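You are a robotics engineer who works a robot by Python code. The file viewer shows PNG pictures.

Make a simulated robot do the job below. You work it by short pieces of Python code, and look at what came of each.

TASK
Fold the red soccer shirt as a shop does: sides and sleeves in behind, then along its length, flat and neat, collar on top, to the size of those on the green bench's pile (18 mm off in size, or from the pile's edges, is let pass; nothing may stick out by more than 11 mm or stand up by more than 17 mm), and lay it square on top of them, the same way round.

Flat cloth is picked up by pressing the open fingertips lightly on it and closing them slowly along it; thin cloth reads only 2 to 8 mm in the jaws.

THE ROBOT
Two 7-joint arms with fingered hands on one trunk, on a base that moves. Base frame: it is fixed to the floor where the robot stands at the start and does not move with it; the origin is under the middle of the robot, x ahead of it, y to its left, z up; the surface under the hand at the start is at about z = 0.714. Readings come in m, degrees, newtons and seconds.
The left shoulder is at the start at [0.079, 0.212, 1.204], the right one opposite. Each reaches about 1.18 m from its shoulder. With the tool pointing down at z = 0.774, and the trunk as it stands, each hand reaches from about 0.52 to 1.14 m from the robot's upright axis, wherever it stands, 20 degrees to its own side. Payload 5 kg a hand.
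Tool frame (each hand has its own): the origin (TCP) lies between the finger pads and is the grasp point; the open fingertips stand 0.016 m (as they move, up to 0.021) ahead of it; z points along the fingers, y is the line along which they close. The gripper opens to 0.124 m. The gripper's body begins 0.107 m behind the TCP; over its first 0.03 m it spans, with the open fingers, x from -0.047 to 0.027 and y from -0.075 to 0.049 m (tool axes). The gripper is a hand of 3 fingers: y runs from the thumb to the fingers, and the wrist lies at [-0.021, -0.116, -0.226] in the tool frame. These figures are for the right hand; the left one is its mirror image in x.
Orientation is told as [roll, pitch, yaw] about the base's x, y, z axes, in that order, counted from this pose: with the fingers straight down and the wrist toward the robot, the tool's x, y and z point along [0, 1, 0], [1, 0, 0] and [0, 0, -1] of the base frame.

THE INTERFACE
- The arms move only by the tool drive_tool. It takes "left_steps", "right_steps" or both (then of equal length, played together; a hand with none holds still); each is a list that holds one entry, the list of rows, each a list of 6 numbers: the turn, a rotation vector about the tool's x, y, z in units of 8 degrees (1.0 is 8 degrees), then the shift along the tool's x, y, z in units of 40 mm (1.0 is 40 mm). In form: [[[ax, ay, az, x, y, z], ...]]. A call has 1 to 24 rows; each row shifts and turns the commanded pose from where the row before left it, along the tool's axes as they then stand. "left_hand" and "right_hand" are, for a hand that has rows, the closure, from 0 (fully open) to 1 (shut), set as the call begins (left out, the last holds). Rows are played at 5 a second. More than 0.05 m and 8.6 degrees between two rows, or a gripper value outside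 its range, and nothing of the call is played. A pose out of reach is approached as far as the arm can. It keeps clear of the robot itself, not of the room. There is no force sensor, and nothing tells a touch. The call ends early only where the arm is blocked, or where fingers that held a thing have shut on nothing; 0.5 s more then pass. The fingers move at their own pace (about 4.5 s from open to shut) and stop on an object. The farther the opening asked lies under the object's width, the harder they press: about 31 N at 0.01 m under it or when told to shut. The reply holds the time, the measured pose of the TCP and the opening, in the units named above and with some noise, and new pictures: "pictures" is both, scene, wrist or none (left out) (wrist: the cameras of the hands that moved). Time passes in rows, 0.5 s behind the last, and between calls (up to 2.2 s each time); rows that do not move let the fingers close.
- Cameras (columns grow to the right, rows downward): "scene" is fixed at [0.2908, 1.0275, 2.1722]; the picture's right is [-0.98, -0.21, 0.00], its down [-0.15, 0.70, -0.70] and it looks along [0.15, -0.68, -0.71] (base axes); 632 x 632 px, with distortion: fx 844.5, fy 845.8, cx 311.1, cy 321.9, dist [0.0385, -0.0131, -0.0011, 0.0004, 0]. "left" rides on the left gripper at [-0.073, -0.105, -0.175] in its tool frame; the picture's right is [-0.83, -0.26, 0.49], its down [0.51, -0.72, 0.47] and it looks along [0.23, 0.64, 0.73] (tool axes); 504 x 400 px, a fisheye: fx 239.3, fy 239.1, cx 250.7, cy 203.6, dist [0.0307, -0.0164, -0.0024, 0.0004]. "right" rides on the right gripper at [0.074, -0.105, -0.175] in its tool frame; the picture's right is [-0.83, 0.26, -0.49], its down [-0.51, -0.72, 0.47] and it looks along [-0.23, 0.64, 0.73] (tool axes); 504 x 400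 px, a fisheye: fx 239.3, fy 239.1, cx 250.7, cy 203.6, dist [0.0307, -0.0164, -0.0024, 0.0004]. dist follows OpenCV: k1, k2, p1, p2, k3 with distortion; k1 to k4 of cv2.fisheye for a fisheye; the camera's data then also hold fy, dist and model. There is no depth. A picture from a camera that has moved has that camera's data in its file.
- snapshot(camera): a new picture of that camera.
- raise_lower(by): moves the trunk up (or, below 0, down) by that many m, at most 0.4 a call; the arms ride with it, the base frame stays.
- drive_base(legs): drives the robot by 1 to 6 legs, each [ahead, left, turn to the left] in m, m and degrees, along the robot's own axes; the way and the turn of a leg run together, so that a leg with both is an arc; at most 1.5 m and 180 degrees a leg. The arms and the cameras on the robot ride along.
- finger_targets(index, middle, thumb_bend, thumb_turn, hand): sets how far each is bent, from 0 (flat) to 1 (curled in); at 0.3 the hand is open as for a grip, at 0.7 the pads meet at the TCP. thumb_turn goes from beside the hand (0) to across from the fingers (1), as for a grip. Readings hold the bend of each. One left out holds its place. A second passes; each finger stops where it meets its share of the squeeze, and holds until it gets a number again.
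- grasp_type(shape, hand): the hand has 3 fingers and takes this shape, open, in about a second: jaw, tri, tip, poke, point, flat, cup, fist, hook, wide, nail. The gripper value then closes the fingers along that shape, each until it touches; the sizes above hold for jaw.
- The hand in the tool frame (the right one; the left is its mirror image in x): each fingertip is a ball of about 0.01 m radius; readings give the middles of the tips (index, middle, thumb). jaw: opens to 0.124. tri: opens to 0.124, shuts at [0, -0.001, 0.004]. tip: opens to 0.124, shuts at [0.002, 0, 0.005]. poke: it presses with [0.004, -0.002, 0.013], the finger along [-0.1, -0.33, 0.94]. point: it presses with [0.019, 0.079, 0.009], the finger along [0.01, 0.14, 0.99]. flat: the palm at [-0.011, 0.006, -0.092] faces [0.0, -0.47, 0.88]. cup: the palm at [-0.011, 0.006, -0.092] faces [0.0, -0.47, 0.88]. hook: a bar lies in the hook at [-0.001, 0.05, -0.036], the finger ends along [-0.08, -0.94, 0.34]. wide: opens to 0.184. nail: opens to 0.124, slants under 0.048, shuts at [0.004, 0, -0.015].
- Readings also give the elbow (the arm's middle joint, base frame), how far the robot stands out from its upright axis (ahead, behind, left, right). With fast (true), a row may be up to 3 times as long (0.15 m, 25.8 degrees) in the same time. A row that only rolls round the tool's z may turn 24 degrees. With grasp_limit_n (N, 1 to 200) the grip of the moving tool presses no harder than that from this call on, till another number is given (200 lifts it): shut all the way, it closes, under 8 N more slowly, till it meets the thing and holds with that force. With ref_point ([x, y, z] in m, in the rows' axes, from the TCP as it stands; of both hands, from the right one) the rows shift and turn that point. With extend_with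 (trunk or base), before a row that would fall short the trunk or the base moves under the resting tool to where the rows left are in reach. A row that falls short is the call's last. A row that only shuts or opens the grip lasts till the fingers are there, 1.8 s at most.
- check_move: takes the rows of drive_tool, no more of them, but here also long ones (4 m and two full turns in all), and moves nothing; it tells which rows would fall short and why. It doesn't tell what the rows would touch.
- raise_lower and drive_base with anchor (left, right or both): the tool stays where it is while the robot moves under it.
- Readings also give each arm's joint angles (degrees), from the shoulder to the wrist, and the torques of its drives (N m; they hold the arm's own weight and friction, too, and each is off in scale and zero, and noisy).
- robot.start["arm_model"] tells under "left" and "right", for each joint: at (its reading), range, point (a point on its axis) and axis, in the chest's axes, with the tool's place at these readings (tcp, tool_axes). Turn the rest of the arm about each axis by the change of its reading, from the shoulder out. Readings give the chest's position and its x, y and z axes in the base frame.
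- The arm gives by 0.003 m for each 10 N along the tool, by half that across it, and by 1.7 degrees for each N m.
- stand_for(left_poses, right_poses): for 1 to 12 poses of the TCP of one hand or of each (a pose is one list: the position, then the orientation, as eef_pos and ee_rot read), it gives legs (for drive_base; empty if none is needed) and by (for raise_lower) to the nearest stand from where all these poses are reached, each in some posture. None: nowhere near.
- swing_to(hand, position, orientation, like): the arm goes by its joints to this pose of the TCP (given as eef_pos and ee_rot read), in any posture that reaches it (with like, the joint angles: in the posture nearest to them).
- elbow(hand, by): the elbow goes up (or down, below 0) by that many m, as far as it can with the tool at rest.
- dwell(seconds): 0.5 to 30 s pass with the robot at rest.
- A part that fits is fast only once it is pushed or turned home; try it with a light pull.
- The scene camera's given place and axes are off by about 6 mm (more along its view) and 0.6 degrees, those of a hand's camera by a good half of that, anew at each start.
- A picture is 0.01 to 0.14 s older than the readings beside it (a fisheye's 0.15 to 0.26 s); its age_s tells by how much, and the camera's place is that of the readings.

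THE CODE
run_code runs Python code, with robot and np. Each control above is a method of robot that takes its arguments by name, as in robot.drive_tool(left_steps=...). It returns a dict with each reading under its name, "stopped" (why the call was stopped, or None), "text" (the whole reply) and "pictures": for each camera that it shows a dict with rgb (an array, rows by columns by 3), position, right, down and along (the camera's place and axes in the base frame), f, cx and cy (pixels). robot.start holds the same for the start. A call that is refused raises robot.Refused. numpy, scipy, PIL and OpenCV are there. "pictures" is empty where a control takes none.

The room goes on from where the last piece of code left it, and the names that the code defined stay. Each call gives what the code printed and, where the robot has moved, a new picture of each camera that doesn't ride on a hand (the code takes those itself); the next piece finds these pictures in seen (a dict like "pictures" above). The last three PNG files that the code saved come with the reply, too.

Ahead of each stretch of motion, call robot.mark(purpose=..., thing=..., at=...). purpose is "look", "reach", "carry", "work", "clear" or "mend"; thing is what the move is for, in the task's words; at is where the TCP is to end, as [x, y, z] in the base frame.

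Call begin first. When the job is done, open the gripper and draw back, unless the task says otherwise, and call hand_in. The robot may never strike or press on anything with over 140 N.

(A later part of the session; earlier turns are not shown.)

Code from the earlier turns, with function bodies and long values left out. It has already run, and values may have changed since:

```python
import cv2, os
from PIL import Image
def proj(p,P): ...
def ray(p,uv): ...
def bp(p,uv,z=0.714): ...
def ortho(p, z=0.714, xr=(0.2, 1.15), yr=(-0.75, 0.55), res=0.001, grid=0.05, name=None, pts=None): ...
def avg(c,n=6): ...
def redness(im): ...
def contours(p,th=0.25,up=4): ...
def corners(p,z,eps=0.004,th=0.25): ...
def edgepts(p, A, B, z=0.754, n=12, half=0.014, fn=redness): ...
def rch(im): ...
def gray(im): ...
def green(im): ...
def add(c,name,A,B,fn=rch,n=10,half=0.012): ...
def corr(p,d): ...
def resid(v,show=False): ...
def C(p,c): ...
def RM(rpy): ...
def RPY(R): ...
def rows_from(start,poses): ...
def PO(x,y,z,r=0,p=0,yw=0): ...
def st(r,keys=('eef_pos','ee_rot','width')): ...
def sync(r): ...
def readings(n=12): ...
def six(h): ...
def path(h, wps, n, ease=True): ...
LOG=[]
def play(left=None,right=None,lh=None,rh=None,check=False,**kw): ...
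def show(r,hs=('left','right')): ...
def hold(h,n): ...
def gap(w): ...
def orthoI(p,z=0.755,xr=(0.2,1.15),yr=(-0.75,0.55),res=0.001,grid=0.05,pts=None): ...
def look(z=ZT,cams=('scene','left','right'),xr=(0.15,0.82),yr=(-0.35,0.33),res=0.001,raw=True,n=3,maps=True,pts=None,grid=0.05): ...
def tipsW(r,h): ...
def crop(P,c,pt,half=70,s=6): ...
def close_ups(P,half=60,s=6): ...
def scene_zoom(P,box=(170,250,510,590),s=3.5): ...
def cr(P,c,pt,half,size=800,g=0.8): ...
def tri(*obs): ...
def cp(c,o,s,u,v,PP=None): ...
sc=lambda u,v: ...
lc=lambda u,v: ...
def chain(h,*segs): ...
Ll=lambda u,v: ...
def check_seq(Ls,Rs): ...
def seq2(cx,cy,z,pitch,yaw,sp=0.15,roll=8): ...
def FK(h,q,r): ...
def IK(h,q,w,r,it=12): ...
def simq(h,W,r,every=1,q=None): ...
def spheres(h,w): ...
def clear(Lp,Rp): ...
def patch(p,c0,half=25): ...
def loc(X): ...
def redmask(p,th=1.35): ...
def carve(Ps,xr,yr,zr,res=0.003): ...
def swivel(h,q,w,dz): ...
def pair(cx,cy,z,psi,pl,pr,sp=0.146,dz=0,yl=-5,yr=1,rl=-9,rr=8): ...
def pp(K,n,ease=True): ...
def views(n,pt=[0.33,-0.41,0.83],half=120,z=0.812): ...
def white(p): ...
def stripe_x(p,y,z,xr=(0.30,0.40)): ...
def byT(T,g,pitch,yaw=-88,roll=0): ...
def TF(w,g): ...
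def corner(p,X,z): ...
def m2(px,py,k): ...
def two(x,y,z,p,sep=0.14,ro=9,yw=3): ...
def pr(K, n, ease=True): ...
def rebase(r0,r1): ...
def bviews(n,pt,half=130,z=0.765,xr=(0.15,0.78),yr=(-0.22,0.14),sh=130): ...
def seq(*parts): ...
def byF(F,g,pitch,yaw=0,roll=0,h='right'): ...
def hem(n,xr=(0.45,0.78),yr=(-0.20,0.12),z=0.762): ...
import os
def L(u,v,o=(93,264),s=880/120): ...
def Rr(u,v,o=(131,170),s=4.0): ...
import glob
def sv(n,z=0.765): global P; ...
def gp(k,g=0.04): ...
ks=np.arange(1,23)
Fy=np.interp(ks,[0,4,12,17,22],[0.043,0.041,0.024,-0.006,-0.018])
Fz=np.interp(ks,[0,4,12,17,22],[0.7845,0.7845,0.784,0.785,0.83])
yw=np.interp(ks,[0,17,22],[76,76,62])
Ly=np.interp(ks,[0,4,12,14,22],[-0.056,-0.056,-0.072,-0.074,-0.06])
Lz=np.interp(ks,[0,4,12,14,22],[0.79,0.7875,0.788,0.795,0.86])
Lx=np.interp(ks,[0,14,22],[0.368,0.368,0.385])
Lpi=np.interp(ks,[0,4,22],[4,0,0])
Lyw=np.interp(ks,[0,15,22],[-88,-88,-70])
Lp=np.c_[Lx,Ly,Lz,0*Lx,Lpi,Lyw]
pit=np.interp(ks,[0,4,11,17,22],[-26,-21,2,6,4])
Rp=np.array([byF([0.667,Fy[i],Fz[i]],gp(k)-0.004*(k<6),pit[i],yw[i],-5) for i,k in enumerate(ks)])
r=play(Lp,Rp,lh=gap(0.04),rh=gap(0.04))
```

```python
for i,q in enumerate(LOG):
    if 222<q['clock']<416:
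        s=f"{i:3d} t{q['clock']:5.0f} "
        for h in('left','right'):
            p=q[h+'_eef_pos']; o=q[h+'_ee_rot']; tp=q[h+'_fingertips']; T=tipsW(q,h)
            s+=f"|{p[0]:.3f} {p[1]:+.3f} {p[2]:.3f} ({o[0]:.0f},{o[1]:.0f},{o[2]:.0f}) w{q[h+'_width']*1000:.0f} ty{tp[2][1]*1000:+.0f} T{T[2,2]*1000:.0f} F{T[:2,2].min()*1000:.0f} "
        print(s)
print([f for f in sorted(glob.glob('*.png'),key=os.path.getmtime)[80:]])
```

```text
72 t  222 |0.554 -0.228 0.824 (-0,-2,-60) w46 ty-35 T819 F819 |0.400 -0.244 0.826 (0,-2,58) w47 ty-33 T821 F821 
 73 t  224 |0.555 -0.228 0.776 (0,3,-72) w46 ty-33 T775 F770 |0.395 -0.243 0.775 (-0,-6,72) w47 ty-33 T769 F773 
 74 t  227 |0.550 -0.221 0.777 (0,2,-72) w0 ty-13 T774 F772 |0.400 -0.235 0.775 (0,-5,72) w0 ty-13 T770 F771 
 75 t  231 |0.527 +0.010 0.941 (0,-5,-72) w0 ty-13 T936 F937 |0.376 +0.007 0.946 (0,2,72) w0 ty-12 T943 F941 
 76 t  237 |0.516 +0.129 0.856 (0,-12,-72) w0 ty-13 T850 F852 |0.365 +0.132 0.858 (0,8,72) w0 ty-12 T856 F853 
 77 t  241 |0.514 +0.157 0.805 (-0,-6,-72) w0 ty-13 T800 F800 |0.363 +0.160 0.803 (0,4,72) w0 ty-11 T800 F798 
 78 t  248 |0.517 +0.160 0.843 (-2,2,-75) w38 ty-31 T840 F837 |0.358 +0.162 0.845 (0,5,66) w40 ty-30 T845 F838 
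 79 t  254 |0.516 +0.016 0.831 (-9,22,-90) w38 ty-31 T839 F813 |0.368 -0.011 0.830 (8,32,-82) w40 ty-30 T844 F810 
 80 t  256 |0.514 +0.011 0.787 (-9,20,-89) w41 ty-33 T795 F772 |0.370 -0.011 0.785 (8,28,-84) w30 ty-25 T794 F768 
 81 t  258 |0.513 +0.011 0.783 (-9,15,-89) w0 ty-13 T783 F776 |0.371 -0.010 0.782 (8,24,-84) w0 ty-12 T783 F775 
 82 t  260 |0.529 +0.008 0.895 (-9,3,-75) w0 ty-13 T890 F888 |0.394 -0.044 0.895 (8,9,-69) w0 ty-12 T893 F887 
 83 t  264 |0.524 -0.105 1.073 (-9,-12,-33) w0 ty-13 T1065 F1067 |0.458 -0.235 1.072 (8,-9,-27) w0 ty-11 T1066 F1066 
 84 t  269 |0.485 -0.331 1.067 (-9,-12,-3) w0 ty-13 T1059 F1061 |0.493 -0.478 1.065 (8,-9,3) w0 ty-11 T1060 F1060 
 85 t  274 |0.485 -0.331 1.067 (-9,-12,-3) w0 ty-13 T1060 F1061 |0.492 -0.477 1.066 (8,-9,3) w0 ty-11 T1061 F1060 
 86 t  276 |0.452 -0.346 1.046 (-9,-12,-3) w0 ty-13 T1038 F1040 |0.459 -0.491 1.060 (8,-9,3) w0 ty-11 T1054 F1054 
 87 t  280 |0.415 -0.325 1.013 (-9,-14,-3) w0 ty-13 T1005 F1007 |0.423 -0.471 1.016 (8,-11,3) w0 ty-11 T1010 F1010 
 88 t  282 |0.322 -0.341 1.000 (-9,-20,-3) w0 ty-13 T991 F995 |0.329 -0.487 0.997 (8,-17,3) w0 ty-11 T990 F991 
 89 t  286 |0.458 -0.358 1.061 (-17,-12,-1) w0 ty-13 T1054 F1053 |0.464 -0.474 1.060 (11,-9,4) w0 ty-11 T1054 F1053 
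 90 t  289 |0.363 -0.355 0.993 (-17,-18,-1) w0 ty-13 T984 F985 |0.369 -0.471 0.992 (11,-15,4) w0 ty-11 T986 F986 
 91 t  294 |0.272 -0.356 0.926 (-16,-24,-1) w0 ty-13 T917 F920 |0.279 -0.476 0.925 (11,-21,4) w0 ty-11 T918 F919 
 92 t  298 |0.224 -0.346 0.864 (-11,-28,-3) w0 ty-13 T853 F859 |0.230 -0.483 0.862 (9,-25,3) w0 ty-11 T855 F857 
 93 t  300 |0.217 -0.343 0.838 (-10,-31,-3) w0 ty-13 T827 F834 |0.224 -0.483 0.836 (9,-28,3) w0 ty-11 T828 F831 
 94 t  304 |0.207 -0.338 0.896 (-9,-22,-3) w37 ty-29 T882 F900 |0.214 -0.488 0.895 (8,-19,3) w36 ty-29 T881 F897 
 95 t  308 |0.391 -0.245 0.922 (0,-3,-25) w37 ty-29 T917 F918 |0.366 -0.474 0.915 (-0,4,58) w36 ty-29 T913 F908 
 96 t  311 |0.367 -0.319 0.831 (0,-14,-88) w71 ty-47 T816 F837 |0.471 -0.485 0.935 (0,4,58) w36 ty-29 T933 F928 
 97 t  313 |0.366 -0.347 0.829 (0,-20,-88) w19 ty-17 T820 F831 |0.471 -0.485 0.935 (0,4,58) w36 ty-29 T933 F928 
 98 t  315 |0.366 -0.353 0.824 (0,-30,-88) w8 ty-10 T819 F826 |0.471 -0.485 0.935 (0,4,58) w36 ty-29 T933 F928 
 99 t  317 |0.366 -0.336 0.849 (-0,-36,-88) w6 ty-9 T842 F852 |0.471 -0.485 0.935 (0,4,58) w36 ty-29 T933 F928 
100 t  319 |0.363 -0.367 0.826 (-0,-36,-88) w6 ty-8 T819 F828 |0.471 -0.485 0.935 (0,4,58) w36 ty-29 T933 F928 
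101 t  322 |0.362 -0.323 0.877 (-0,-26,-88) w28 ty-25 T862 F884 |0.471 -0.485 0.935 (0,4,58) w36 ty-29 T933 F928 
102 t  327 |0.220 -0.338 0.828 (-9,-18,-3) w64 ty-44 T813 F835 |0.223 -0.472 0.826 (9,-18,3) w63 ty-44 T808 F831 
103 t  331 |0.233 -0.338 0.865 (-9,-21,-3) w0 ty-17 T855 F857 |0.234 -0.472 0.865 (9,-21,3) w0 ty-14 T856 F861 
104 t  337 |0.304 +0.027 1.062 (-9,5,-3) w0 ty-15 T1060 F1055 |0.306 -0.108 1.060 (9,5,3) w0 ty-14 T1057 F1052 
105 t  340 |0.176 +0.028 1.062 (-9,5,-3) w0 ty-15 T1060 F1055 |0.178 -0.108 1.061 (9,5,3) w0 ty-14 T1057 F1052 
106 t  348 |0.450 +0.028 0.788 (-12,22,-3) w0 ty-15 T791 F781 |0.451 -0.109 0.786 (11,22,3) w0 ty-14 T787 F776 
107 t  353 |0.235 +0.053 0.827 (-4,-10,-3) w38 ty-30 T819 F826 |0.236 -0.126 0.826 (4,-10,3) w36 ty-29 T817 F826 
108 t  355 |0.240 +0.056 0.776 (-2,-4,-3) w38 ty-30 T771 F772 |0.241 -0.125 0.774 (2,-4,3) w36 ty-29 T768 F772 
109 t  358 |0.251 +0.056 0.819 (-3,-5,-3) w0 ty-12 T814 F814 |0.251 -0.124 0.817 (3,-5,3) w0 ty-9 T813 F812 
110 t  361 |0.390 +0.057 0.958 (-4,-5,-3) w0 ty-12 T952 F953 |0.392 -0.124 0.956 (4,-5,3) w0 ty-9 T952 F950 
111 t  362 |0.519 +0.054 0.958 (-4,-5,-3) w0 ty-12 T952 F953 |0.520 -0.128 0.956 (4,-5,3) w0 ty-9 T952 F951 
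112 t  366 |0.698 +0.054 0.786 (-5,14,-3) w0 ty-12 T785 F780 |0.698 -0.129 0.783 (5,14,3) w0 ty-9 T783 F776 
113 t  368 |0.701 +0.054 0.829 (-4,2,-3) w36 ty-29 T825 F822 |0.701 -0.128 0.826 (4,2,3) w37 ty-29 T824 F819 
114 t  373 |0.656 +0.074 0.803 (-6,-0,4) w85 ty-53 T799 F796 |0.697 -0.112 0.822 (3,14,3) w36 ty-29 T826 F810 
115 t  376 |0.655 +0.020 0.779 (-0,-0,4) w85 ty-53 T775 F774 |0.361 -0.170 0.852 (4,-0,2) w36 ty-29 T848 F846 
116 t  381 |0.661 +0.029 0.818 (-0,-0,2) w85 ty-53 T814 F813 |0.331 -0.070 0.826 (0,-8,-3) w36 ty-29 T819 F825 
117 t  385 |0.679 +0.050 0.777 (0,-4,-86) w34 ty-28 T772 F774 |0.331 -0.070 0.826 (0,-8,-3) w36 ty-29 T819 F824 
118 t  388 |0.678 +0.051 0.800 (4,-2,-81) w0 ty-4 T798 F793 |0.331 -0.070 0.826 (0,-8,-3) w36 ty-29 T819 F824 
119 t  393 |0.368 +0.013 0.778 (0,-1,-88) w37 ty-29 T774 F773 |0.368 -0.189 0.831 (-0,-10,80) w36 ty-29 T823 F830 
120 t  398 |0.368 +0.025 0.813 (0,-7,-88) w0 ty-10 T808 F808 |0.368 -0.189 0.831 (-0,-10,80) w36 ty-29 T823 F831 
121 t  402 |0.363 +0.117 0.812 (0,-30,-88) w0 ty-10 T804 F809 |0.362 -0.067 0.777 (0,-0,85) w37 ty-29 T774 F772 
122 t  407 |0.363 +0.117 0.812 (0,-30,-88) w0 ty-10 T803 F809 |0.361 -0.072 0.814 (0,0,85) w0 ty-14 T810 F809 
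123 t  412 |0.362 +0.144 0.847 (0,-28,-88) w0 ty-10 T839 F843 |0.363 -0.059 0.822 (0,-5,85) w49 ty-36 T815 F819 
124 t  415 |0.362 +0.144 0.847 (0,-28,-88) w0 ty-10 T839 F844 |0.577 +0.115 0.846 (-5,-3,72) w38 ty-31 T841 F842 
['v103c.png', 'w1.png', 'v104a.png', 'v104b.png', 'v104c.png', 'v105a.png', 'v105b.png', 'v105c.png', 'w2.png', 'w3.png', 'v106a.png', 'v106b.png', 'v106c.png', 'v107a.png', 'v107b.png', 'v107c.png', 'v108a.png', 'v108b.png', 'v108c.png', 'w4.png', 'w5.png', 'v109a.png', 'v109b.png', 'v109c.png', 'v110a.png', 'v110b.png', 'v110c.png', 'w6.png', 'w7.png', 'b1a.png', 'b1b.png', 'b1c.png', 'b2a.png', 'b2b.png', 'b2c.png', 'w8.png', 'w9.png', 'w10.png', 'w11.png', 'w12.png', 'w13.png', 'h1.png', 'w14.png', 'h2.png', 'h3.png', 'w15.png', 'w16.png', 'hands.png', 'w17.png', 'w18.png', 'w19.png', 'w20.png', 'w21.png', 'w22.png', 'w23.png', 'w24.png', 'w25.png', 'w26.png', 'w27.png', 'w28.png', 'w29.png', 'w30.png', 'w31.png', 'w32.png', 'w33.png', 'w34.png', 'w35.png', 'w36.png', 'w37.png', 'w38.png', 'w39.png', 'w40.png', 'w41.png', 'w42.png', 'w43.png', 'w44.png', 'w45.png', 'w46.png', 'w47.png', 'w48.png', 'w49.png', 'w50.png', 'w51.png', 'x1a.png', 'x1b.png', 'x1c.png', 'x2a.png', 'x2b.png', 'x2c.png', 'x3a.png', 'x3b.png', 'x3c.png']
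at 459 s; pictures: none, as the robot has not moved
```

View /workdir/runs/start0/v107b.png

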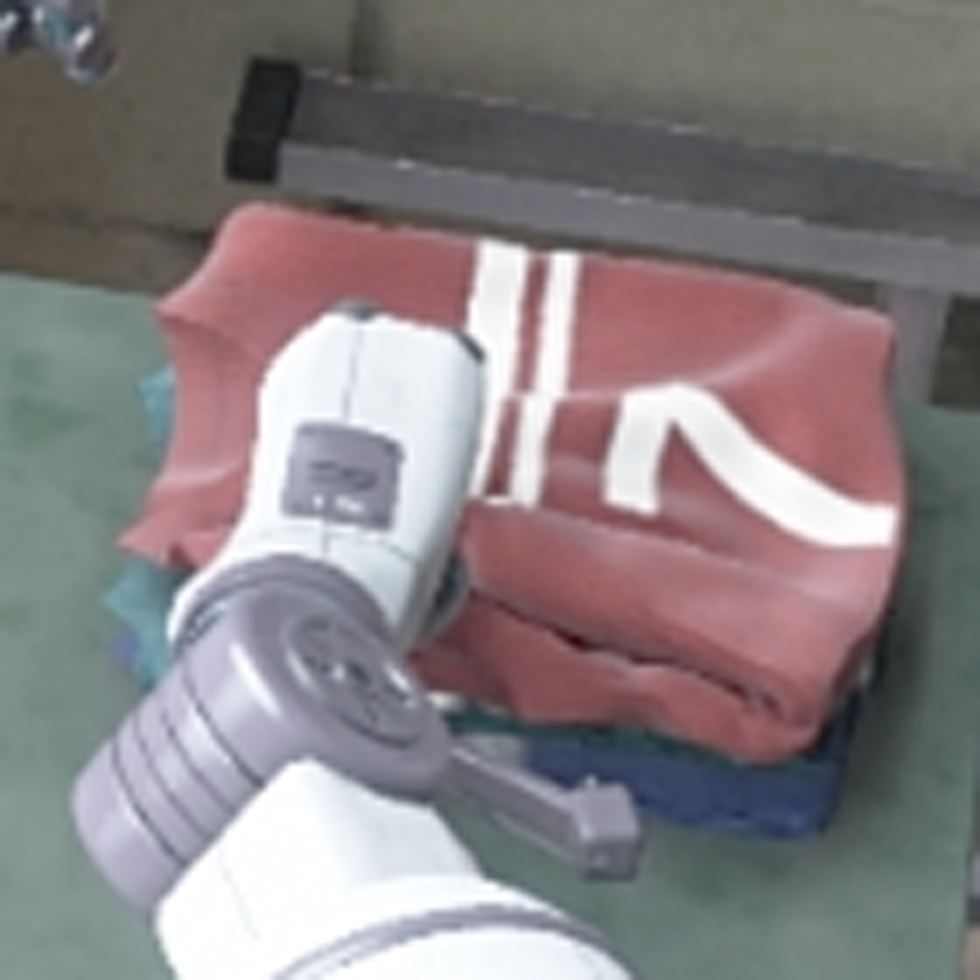

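View /workdir/runs/start0/v107a.png

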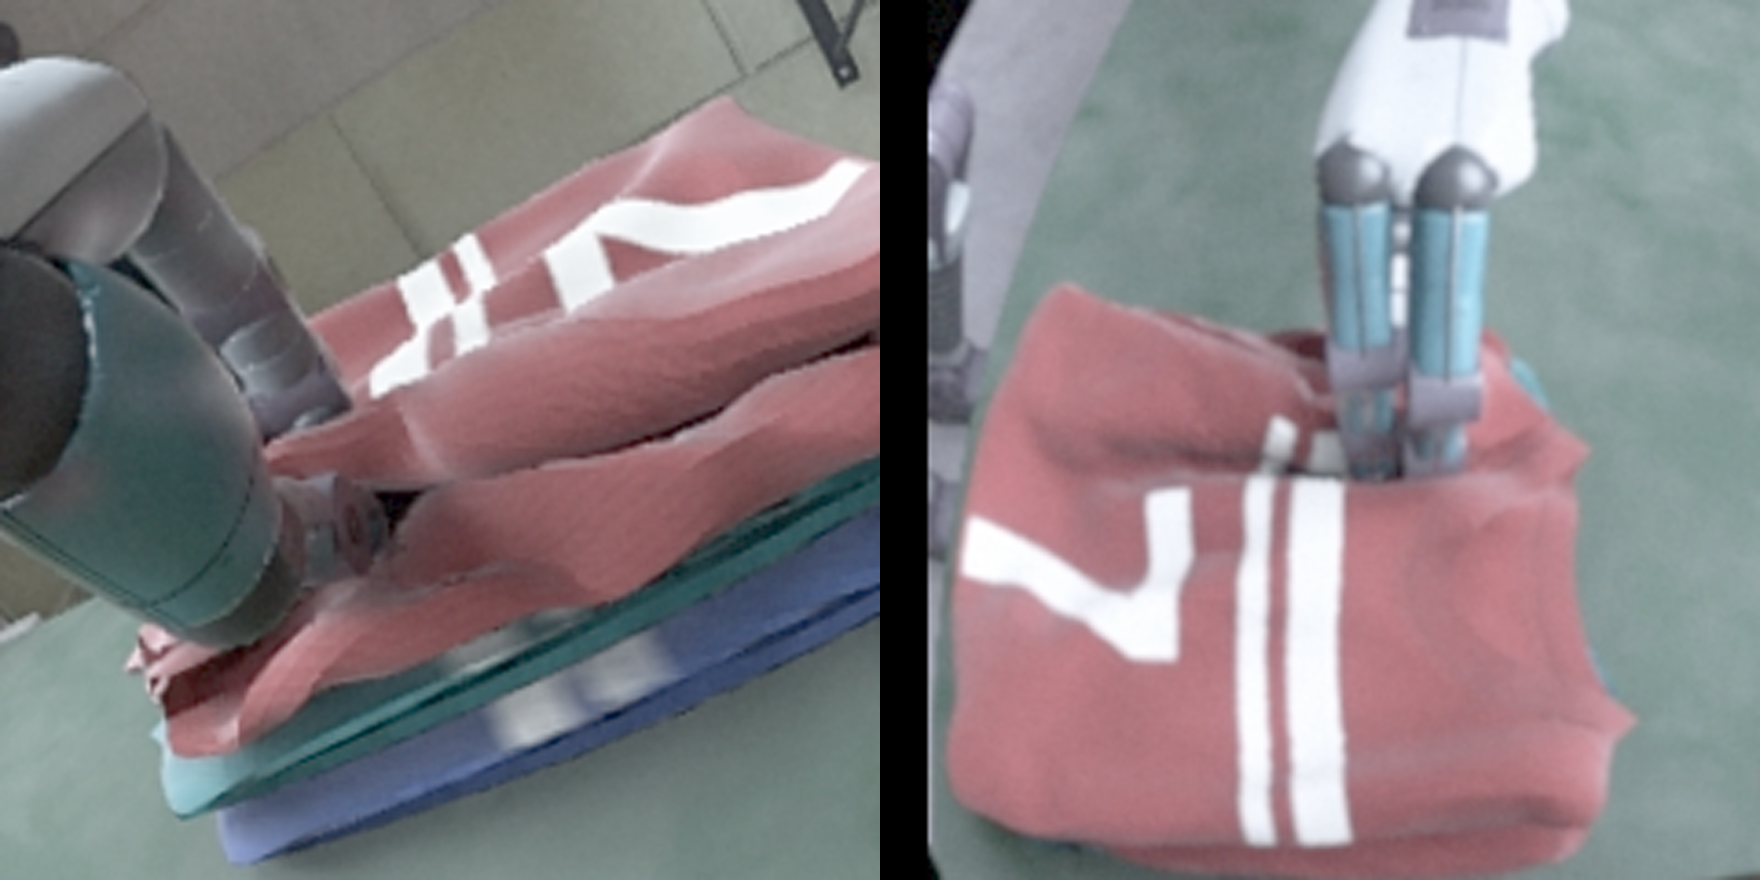

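View /workdir/runs/start0/b1a.png

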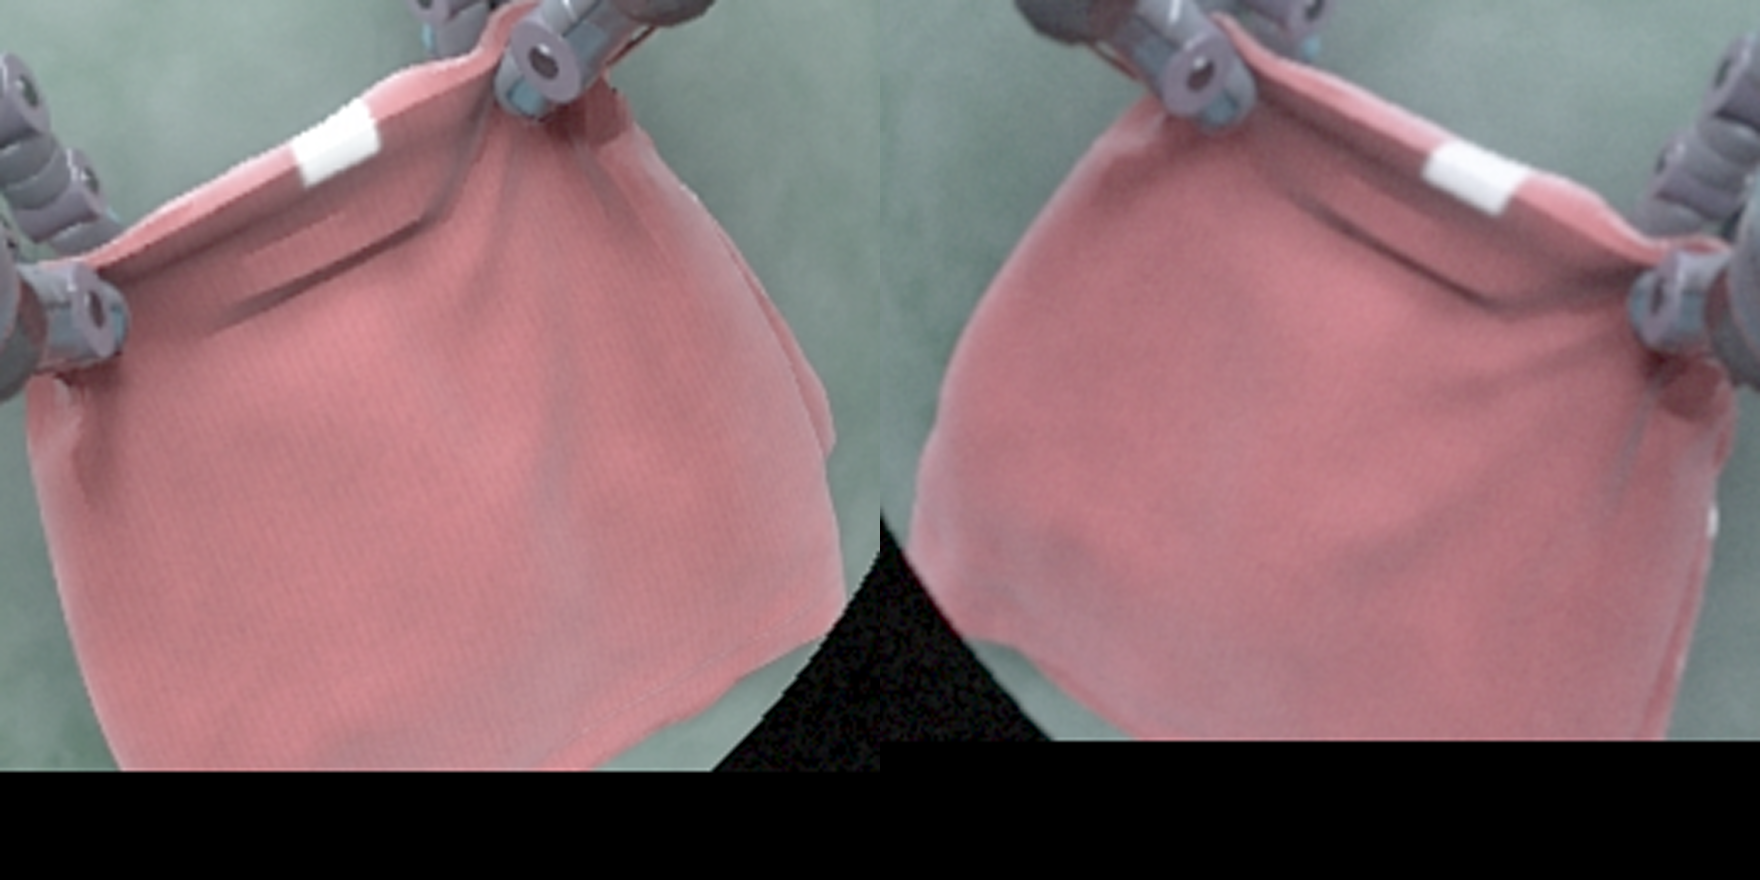

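```python
lh_,rh_=two(0.675,-0.017,0.812,3,0.14,9,3)
Lp=path('left',[[0.47,0.03,0.865,-4,0,-42],[0.60,0.065,0.845,-9,2,-12],lh_],14)
Rp=chain('right',([[0.668,-0.095,0.84,6,3,18],[0.675,-0.092,0.825,9,3,3]],10),([rh_],4))
print(clear(Lp,Rp)); play(Lp,Rp,check=True)
simq('left',Lp,r,13); simq('right',Rp,r,13)
```

```text
[np.float64(0.077), np.float64(0.07), np.float64(0.066), np.float64(0.066), np.float64(0.069), np.float64(0.071), np.float64(0.076), np.float64(0.084), np.float64(0.093), np.float64(0.086), np.float64(0.061), np.float64(0.04), np.float64(0.024), np.float64(0.015)]
left_steps max step 0.032 7.6
right_steps max step 0.011 7.8
['every row is in reach']
left [  0.393  -0.047   0.861  -0.415   0.    -66.87 ] q [ 76.  36. -76. 107.  63. -54.   1.] e 0.0 elb [0.17 0.46 1.09] wr [0.37 0.07 1.09]
left [ 0.675  0.053  0.812 -9.     3.    -3.   ] q [ 77.  23. -65.  68.  42. -56.  44.] e 0.0 elb [0.21 0.37 1.08] wr [0.57 0.11 1.04]
right [ 0.651 -0.05   0.837 -3.958  3.858 58.328] q [ 84.  24. -74.  63.  78. -52. -27.] e 0.0 elb [ 0.23 -0.38  1.13] wr [ 0.6  -0.14  1.07]
right [ 0.675 -0.087  0.812  9.     3.     3.   ] q [ 80.  26. -72.  68.  48. -52.  45.] e 0.0 elb [ 0.21 -0.4   1.1 ] wr [ 0.57 -0.15  1.04]
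at 459 s; pictures: scene
```

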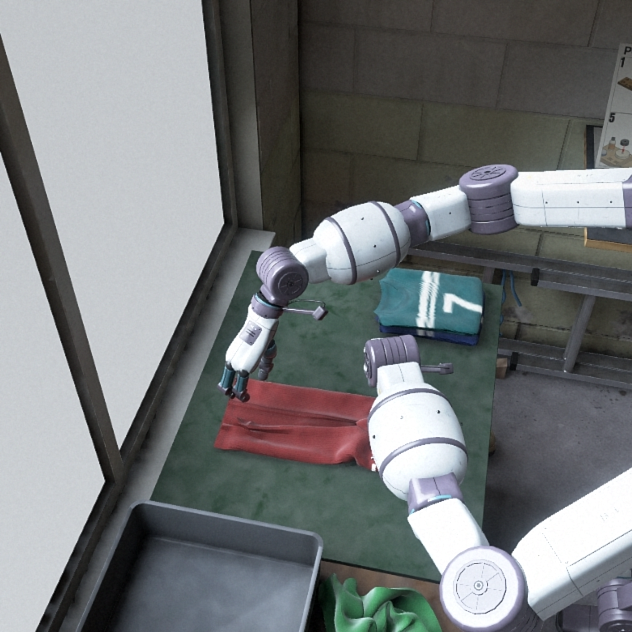

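```python
robot.mark(purpose='reach',thing='hem corners of the red soccer shirt',at=[0.675,-0.017,0.776])
r=play(Lp,Rp); show(r)
P=look(0.765,maps=False,raw=False,n=3)
Image.fromarray(np.hstack([cv2.resize((255*(P[c]['rgb']/255.)**0.65).astype(np.uint8),None,fx=1.9,fy=1.9,interpolation=cv2.INTER_CUBIC) for c in('left','right')])).save('x4a.png')
Image.fromarray((255*(orthoI(P['scene'],0.765,(0.2,0.76),(-0.17,0.15),0.00055,0.02)/255.)**0.7).astype(np.uint8)).save('x4b.png')
hem(4,(0.52,0.76),(-0.16,0.12),0.765)
```

```text
t 462.8 None
left cmd [0.675 0.053 0.812] [-9.  3. -3.] | is [0.6768, 0.0531, 0.8161] [-8.9, 2.7, -3.0] w 0.0397
   tips [[-0.0081, 0.03, 0.0059], [0.0162, 0.0284, 0.0053], [0.0001, -0.0304, 0.0033]] bend [0.57, 0.57, 0.57, 1.0]
   q [77.0, 23.3, -65.5, 67.9, 42.3, -55.7, 44.8] tau [35.08, 3.25, 16.04, 6.43, -0.53, 1.27, 0.16] elb [0.2141, 0.3679, 1.079]
right cmd [ 0.675 -0.087  0.812] [9. 3. 3.] | is [0.6761, -0.0877, 0.8128] [9.2, 2.7, 2.8] w 0.0403
   tips [[0.008, 0.0299, 0.0049], [-0.0153, 0.0302, 0.0046], [0.0001, -0.0307, 0.0047]] bend [0.57, 0.57, 0.57, 1.0]
   q [80.4, 26.6, -72.5, 68.1, 47.8, -51.5, 45.7] tau [45.19, 4.28, 15.79, 7.2, -0.56, 1.23, 0.18] elb [0.2119, -0.3979, 1.1031]
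at 463 s; pictures: scene, x4a.png, x4b.png, h4.png
```

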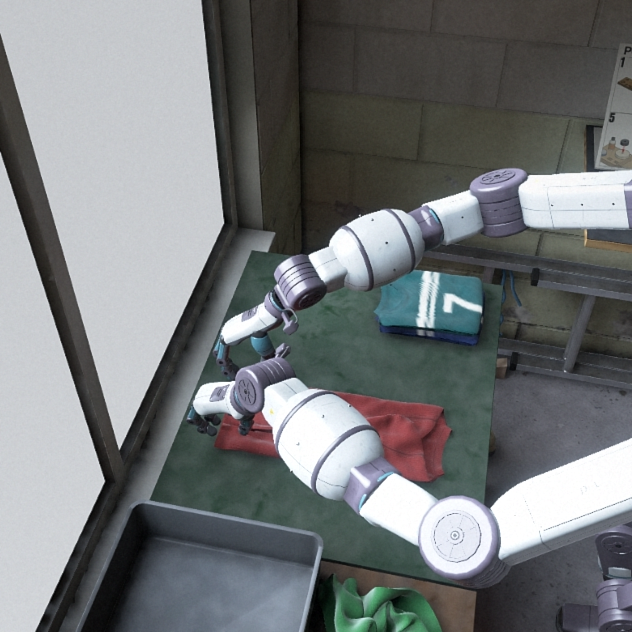

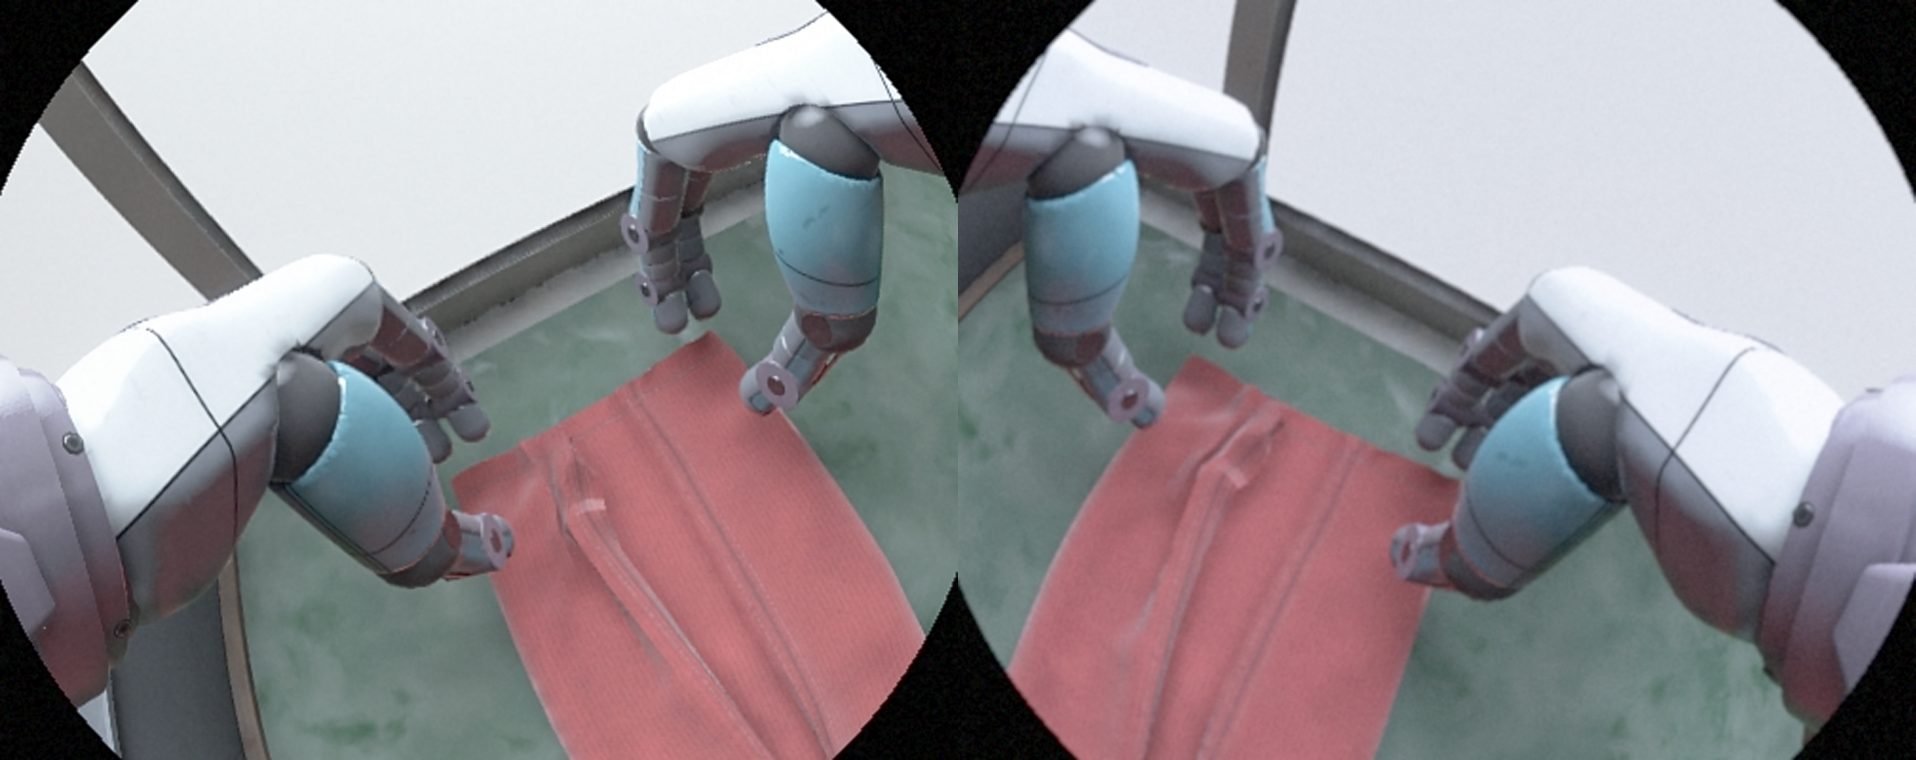

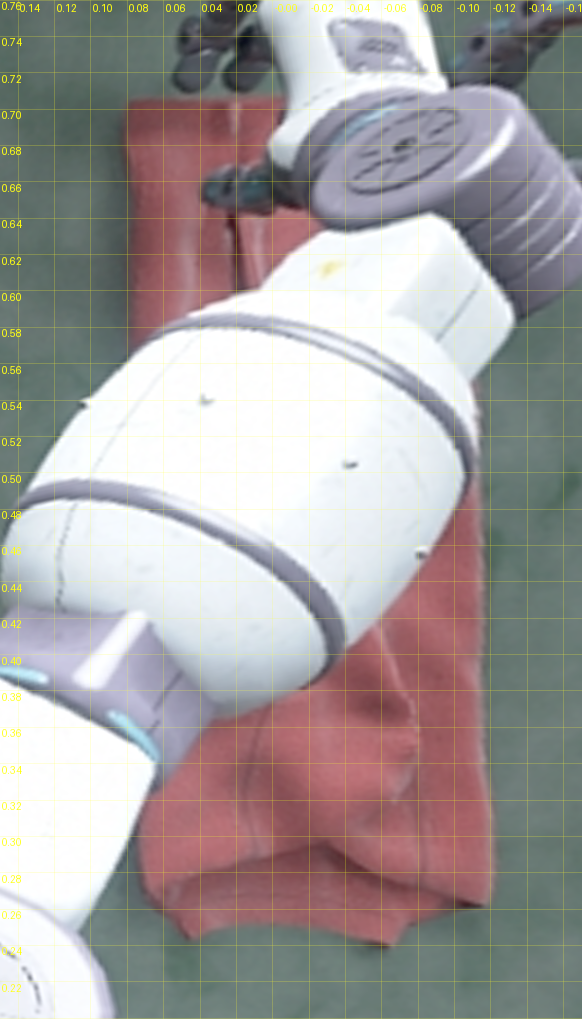

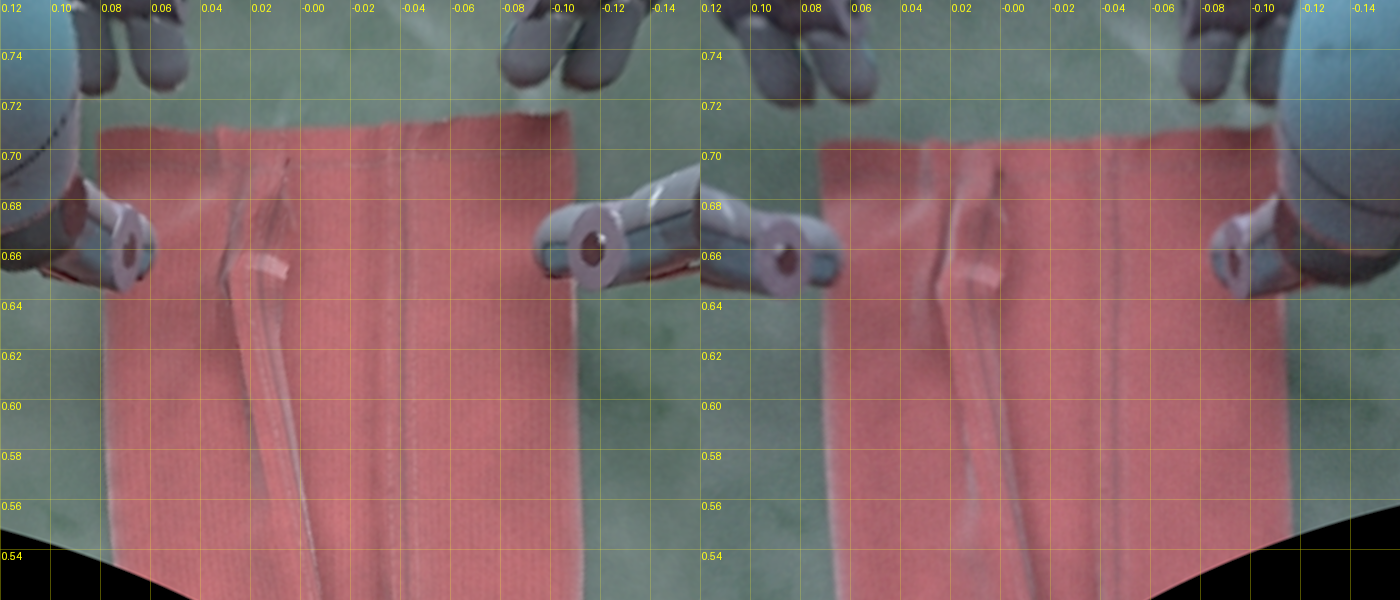

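```python
l1=[0.680,0.055,0.7732,-8.5,3,-3]; r1=[0.681,-0.088,0.7728,8.5,3,3]
r=play(path('left',[l1],5),path('right',[r1],5))
for h in('left','right'): print(h,tipsW(r,h).round(4).tolist(),r[h+'_joint torques'])
l2=np.array(l1); l2[0]-=0.012; r2=np.array(r1); r2[0]-=0.012
Lp=np.vstack([path('left',[l2],6,False),np.tile(l2,(6,1))]); Rp=np.vstack([path('right',[r2],6,False),np.tile(r2,(6,1))])
r=play(Lp,Rp,lh=1.0,rh=1.0); show(r)
P=look(0.765,maps=False,raw=False,n=2)
Image.fromarray(np.hstack([cr(P,c,[0.665,-0.017,0.775],120,900,0.6) for c in('left','right')])).save('x5a.png')
Image.fromarray(cr(P,'scene',[0.66,0.0,0.78],70,800,0.65)).save('x5b.png')
```

```text
left [[0.711, 0.0433, 0.7713], [0.7106, 0.0675, 0.7684], [0.6513, 0.0549, 0.7756]] [35.74, 4.23, 13.75, 7.16, -0.42, 1.24, 0.46]
right [[0.7114, -0.0785, 0.7688], [0.7127, -0.1011, 0.7662], [0.6513, -0.0894, 0.7708]] [44.98, 3.96, 14.94, 7.28, -0.46, 1.1, 0.12]
t 466.9 None
left cmd [0.668  0.055  0.7732] [-8.5  3.  -3. ] | is [0.67, 0.0538, 0.7788] [-8.5, 2.7, -3.0] w 0.0
   tips [[-0.0104, 0.0069, 0.006], [0.0157, 0.0043, 0.0038], [-0.0008, -0.0114, 0.0038]] bend [0.7, 0.71, 0.7, 1.0]
   q [74.6, 22.4, -65.6, 65.8, 40.5, -53.0, 44.5] tau [33.66, 5.82, 14.57, 6.4, -0.45, 0.75, 0.14] elb [0.2058, 0.3611, 1.0631]
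right cmd [ 0.669  -0.088   0.7728] [8.5 3.  3. ] | is [0.6703, -0.0888, 0.775] [8.7, 2.9, 2.8] w 0.0
   tips [[0.0092, 0.0054, 0.0053], [-0.0171, 0.0048, 0.0044], [0.0009, -0.0131, 0.0042]] bend [0.69, 0.71, 0.7, 1.0]
   q [78.4, 25.5, -73.4, 65.5, 46.4, -48.9, 45.8] tau [43.82, 4.54, 14.99, 6.54, -0.43, 1.11, 0.05] elb [0.2071, -0.389, 1.089]
left origin 205 98 scale 3.75
right origin 57 103 scale 3.75
scene origin 175 345 scale 5.714285714285714
at 467 s; pictures: scene, x5a.png, x5b.png
```

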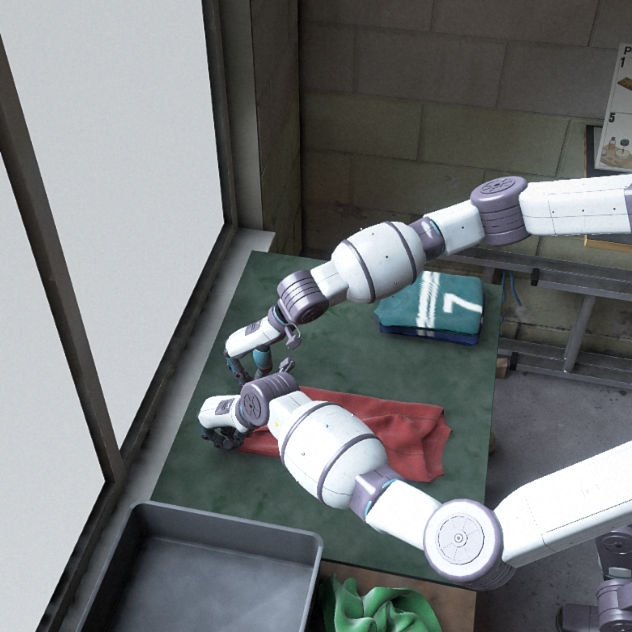

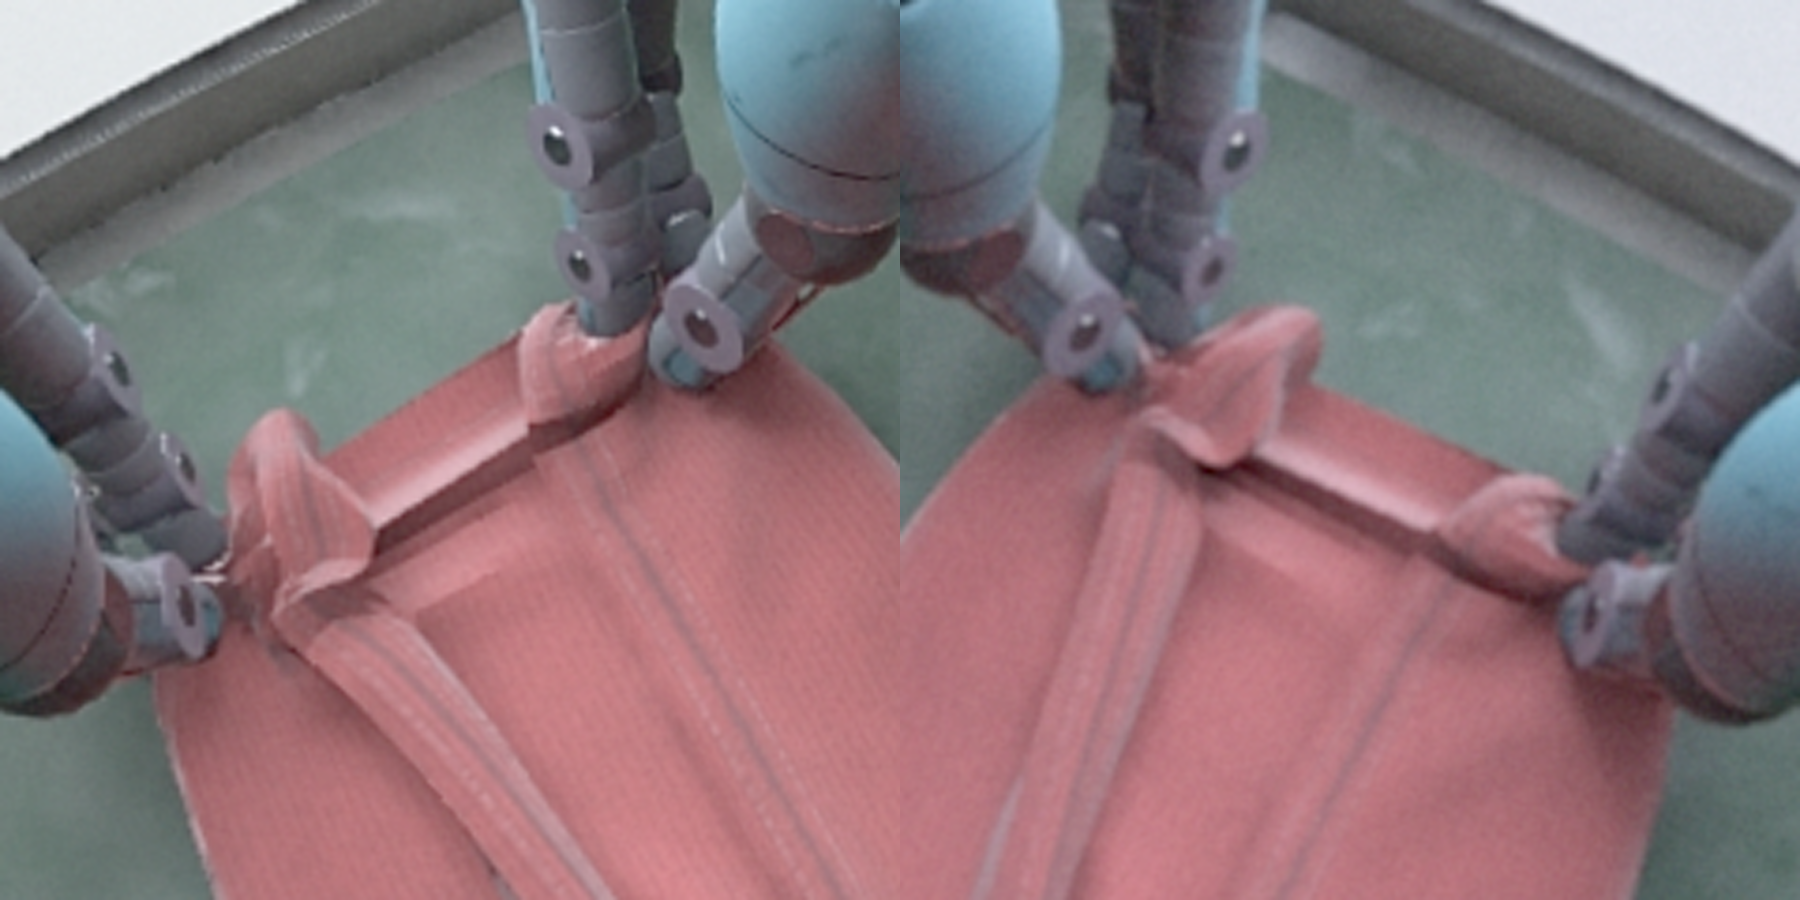

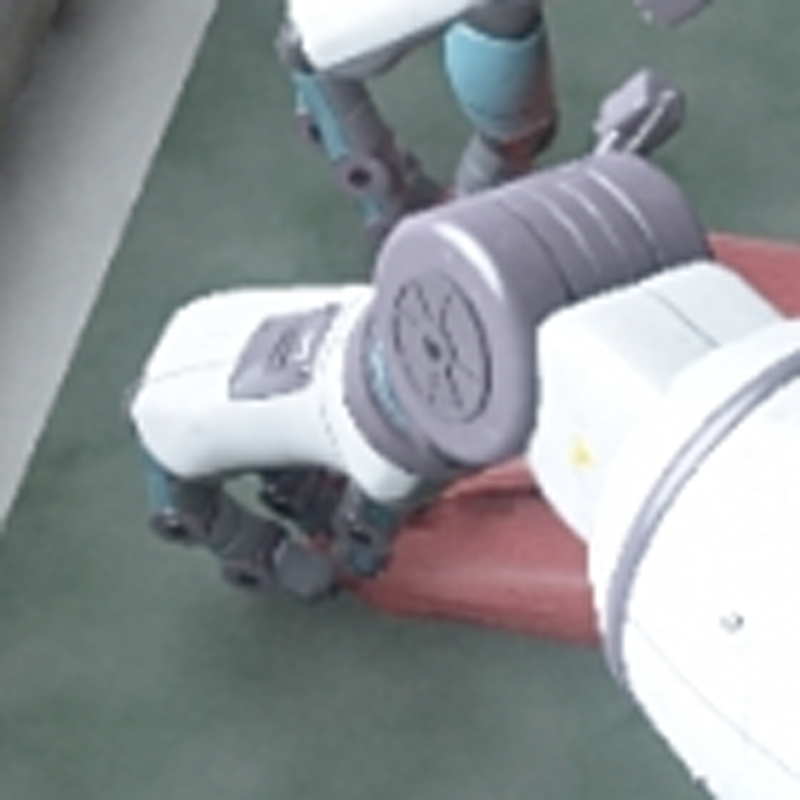

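```python
robot.mark(purpose='work',thing='red soccer shirt, folded along its length',at=[0.32,-0.022,0.80])
Lp,Rp=pr([(0.667,-0.0165,0.795,2,0.143,8.5),(0.660,-0.0165,0.825,0,0.143,8.5)],5)
r=play(Lp,Rp); show(r)
P=look(0.765,maps=False,raw=False,n=2)
Image.fromarray(np.hstack([cr(P,c,[0.64,-0.017,0.80],140,900,0.6) for c in('left','right')])).save('x6a.png')
Image.fromarray(cr(P,'scene',[0.66,0.0,0.78],70,800,0.65)).save('x6b.png')
```

```text
t 468.9 None
left cmd [0.66  0.055 0.825] [-8.5  0.  -3. ] | is [0.6617, 0.0541, 0.8283] [-8.8, 0.0, -2.9] w 0.0
   tips [[-0.0104, 0.0069, 0.006], [0.0144, 0.0038, 0.0036], [-0.0008, -0.0114, 0.0038]] bend [0.7, 0.71, 0.7, 1.0]
   q [75.6, 26.0, -65.1, 74.4, 38.4, -56.3, 48.7] tau [34.19, 4.14, 17.5, 6.63, -0.56, 1.23, 0.4] elb [0.202, 0.3891, 1.074]
right cmd [ 0.66  -0.088  0.825] [8.5 0.  3. ] | is [0.662, -0.088, 0.8256] [8.6, -0.1, 2.7] w 0.0
   tips [[0.0092, 0.0054, 0.0053], [-0.0161, 0.0036, 0.0041], [0.0009, -0.0131, 0.0042]] bend [0.69, 0.71, 0.7, 1.0]
   q [79.9, 29.3, -73.1, 74.5, 43.1, -52.0, 50.8] tau [44.23, 4.11, 16.76, 6.43, -0.58, 1.13, 0.01] elb [0.202, -0.4188, 1.1039]
left origin 196 104 scale 3.2142857142857144
right origin 27 110 scale 3.2142857142857144
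scene origin 175 345 scale 5.714285714285714
at 469 s; pictures: scene, x6a.png, x6b.png
```

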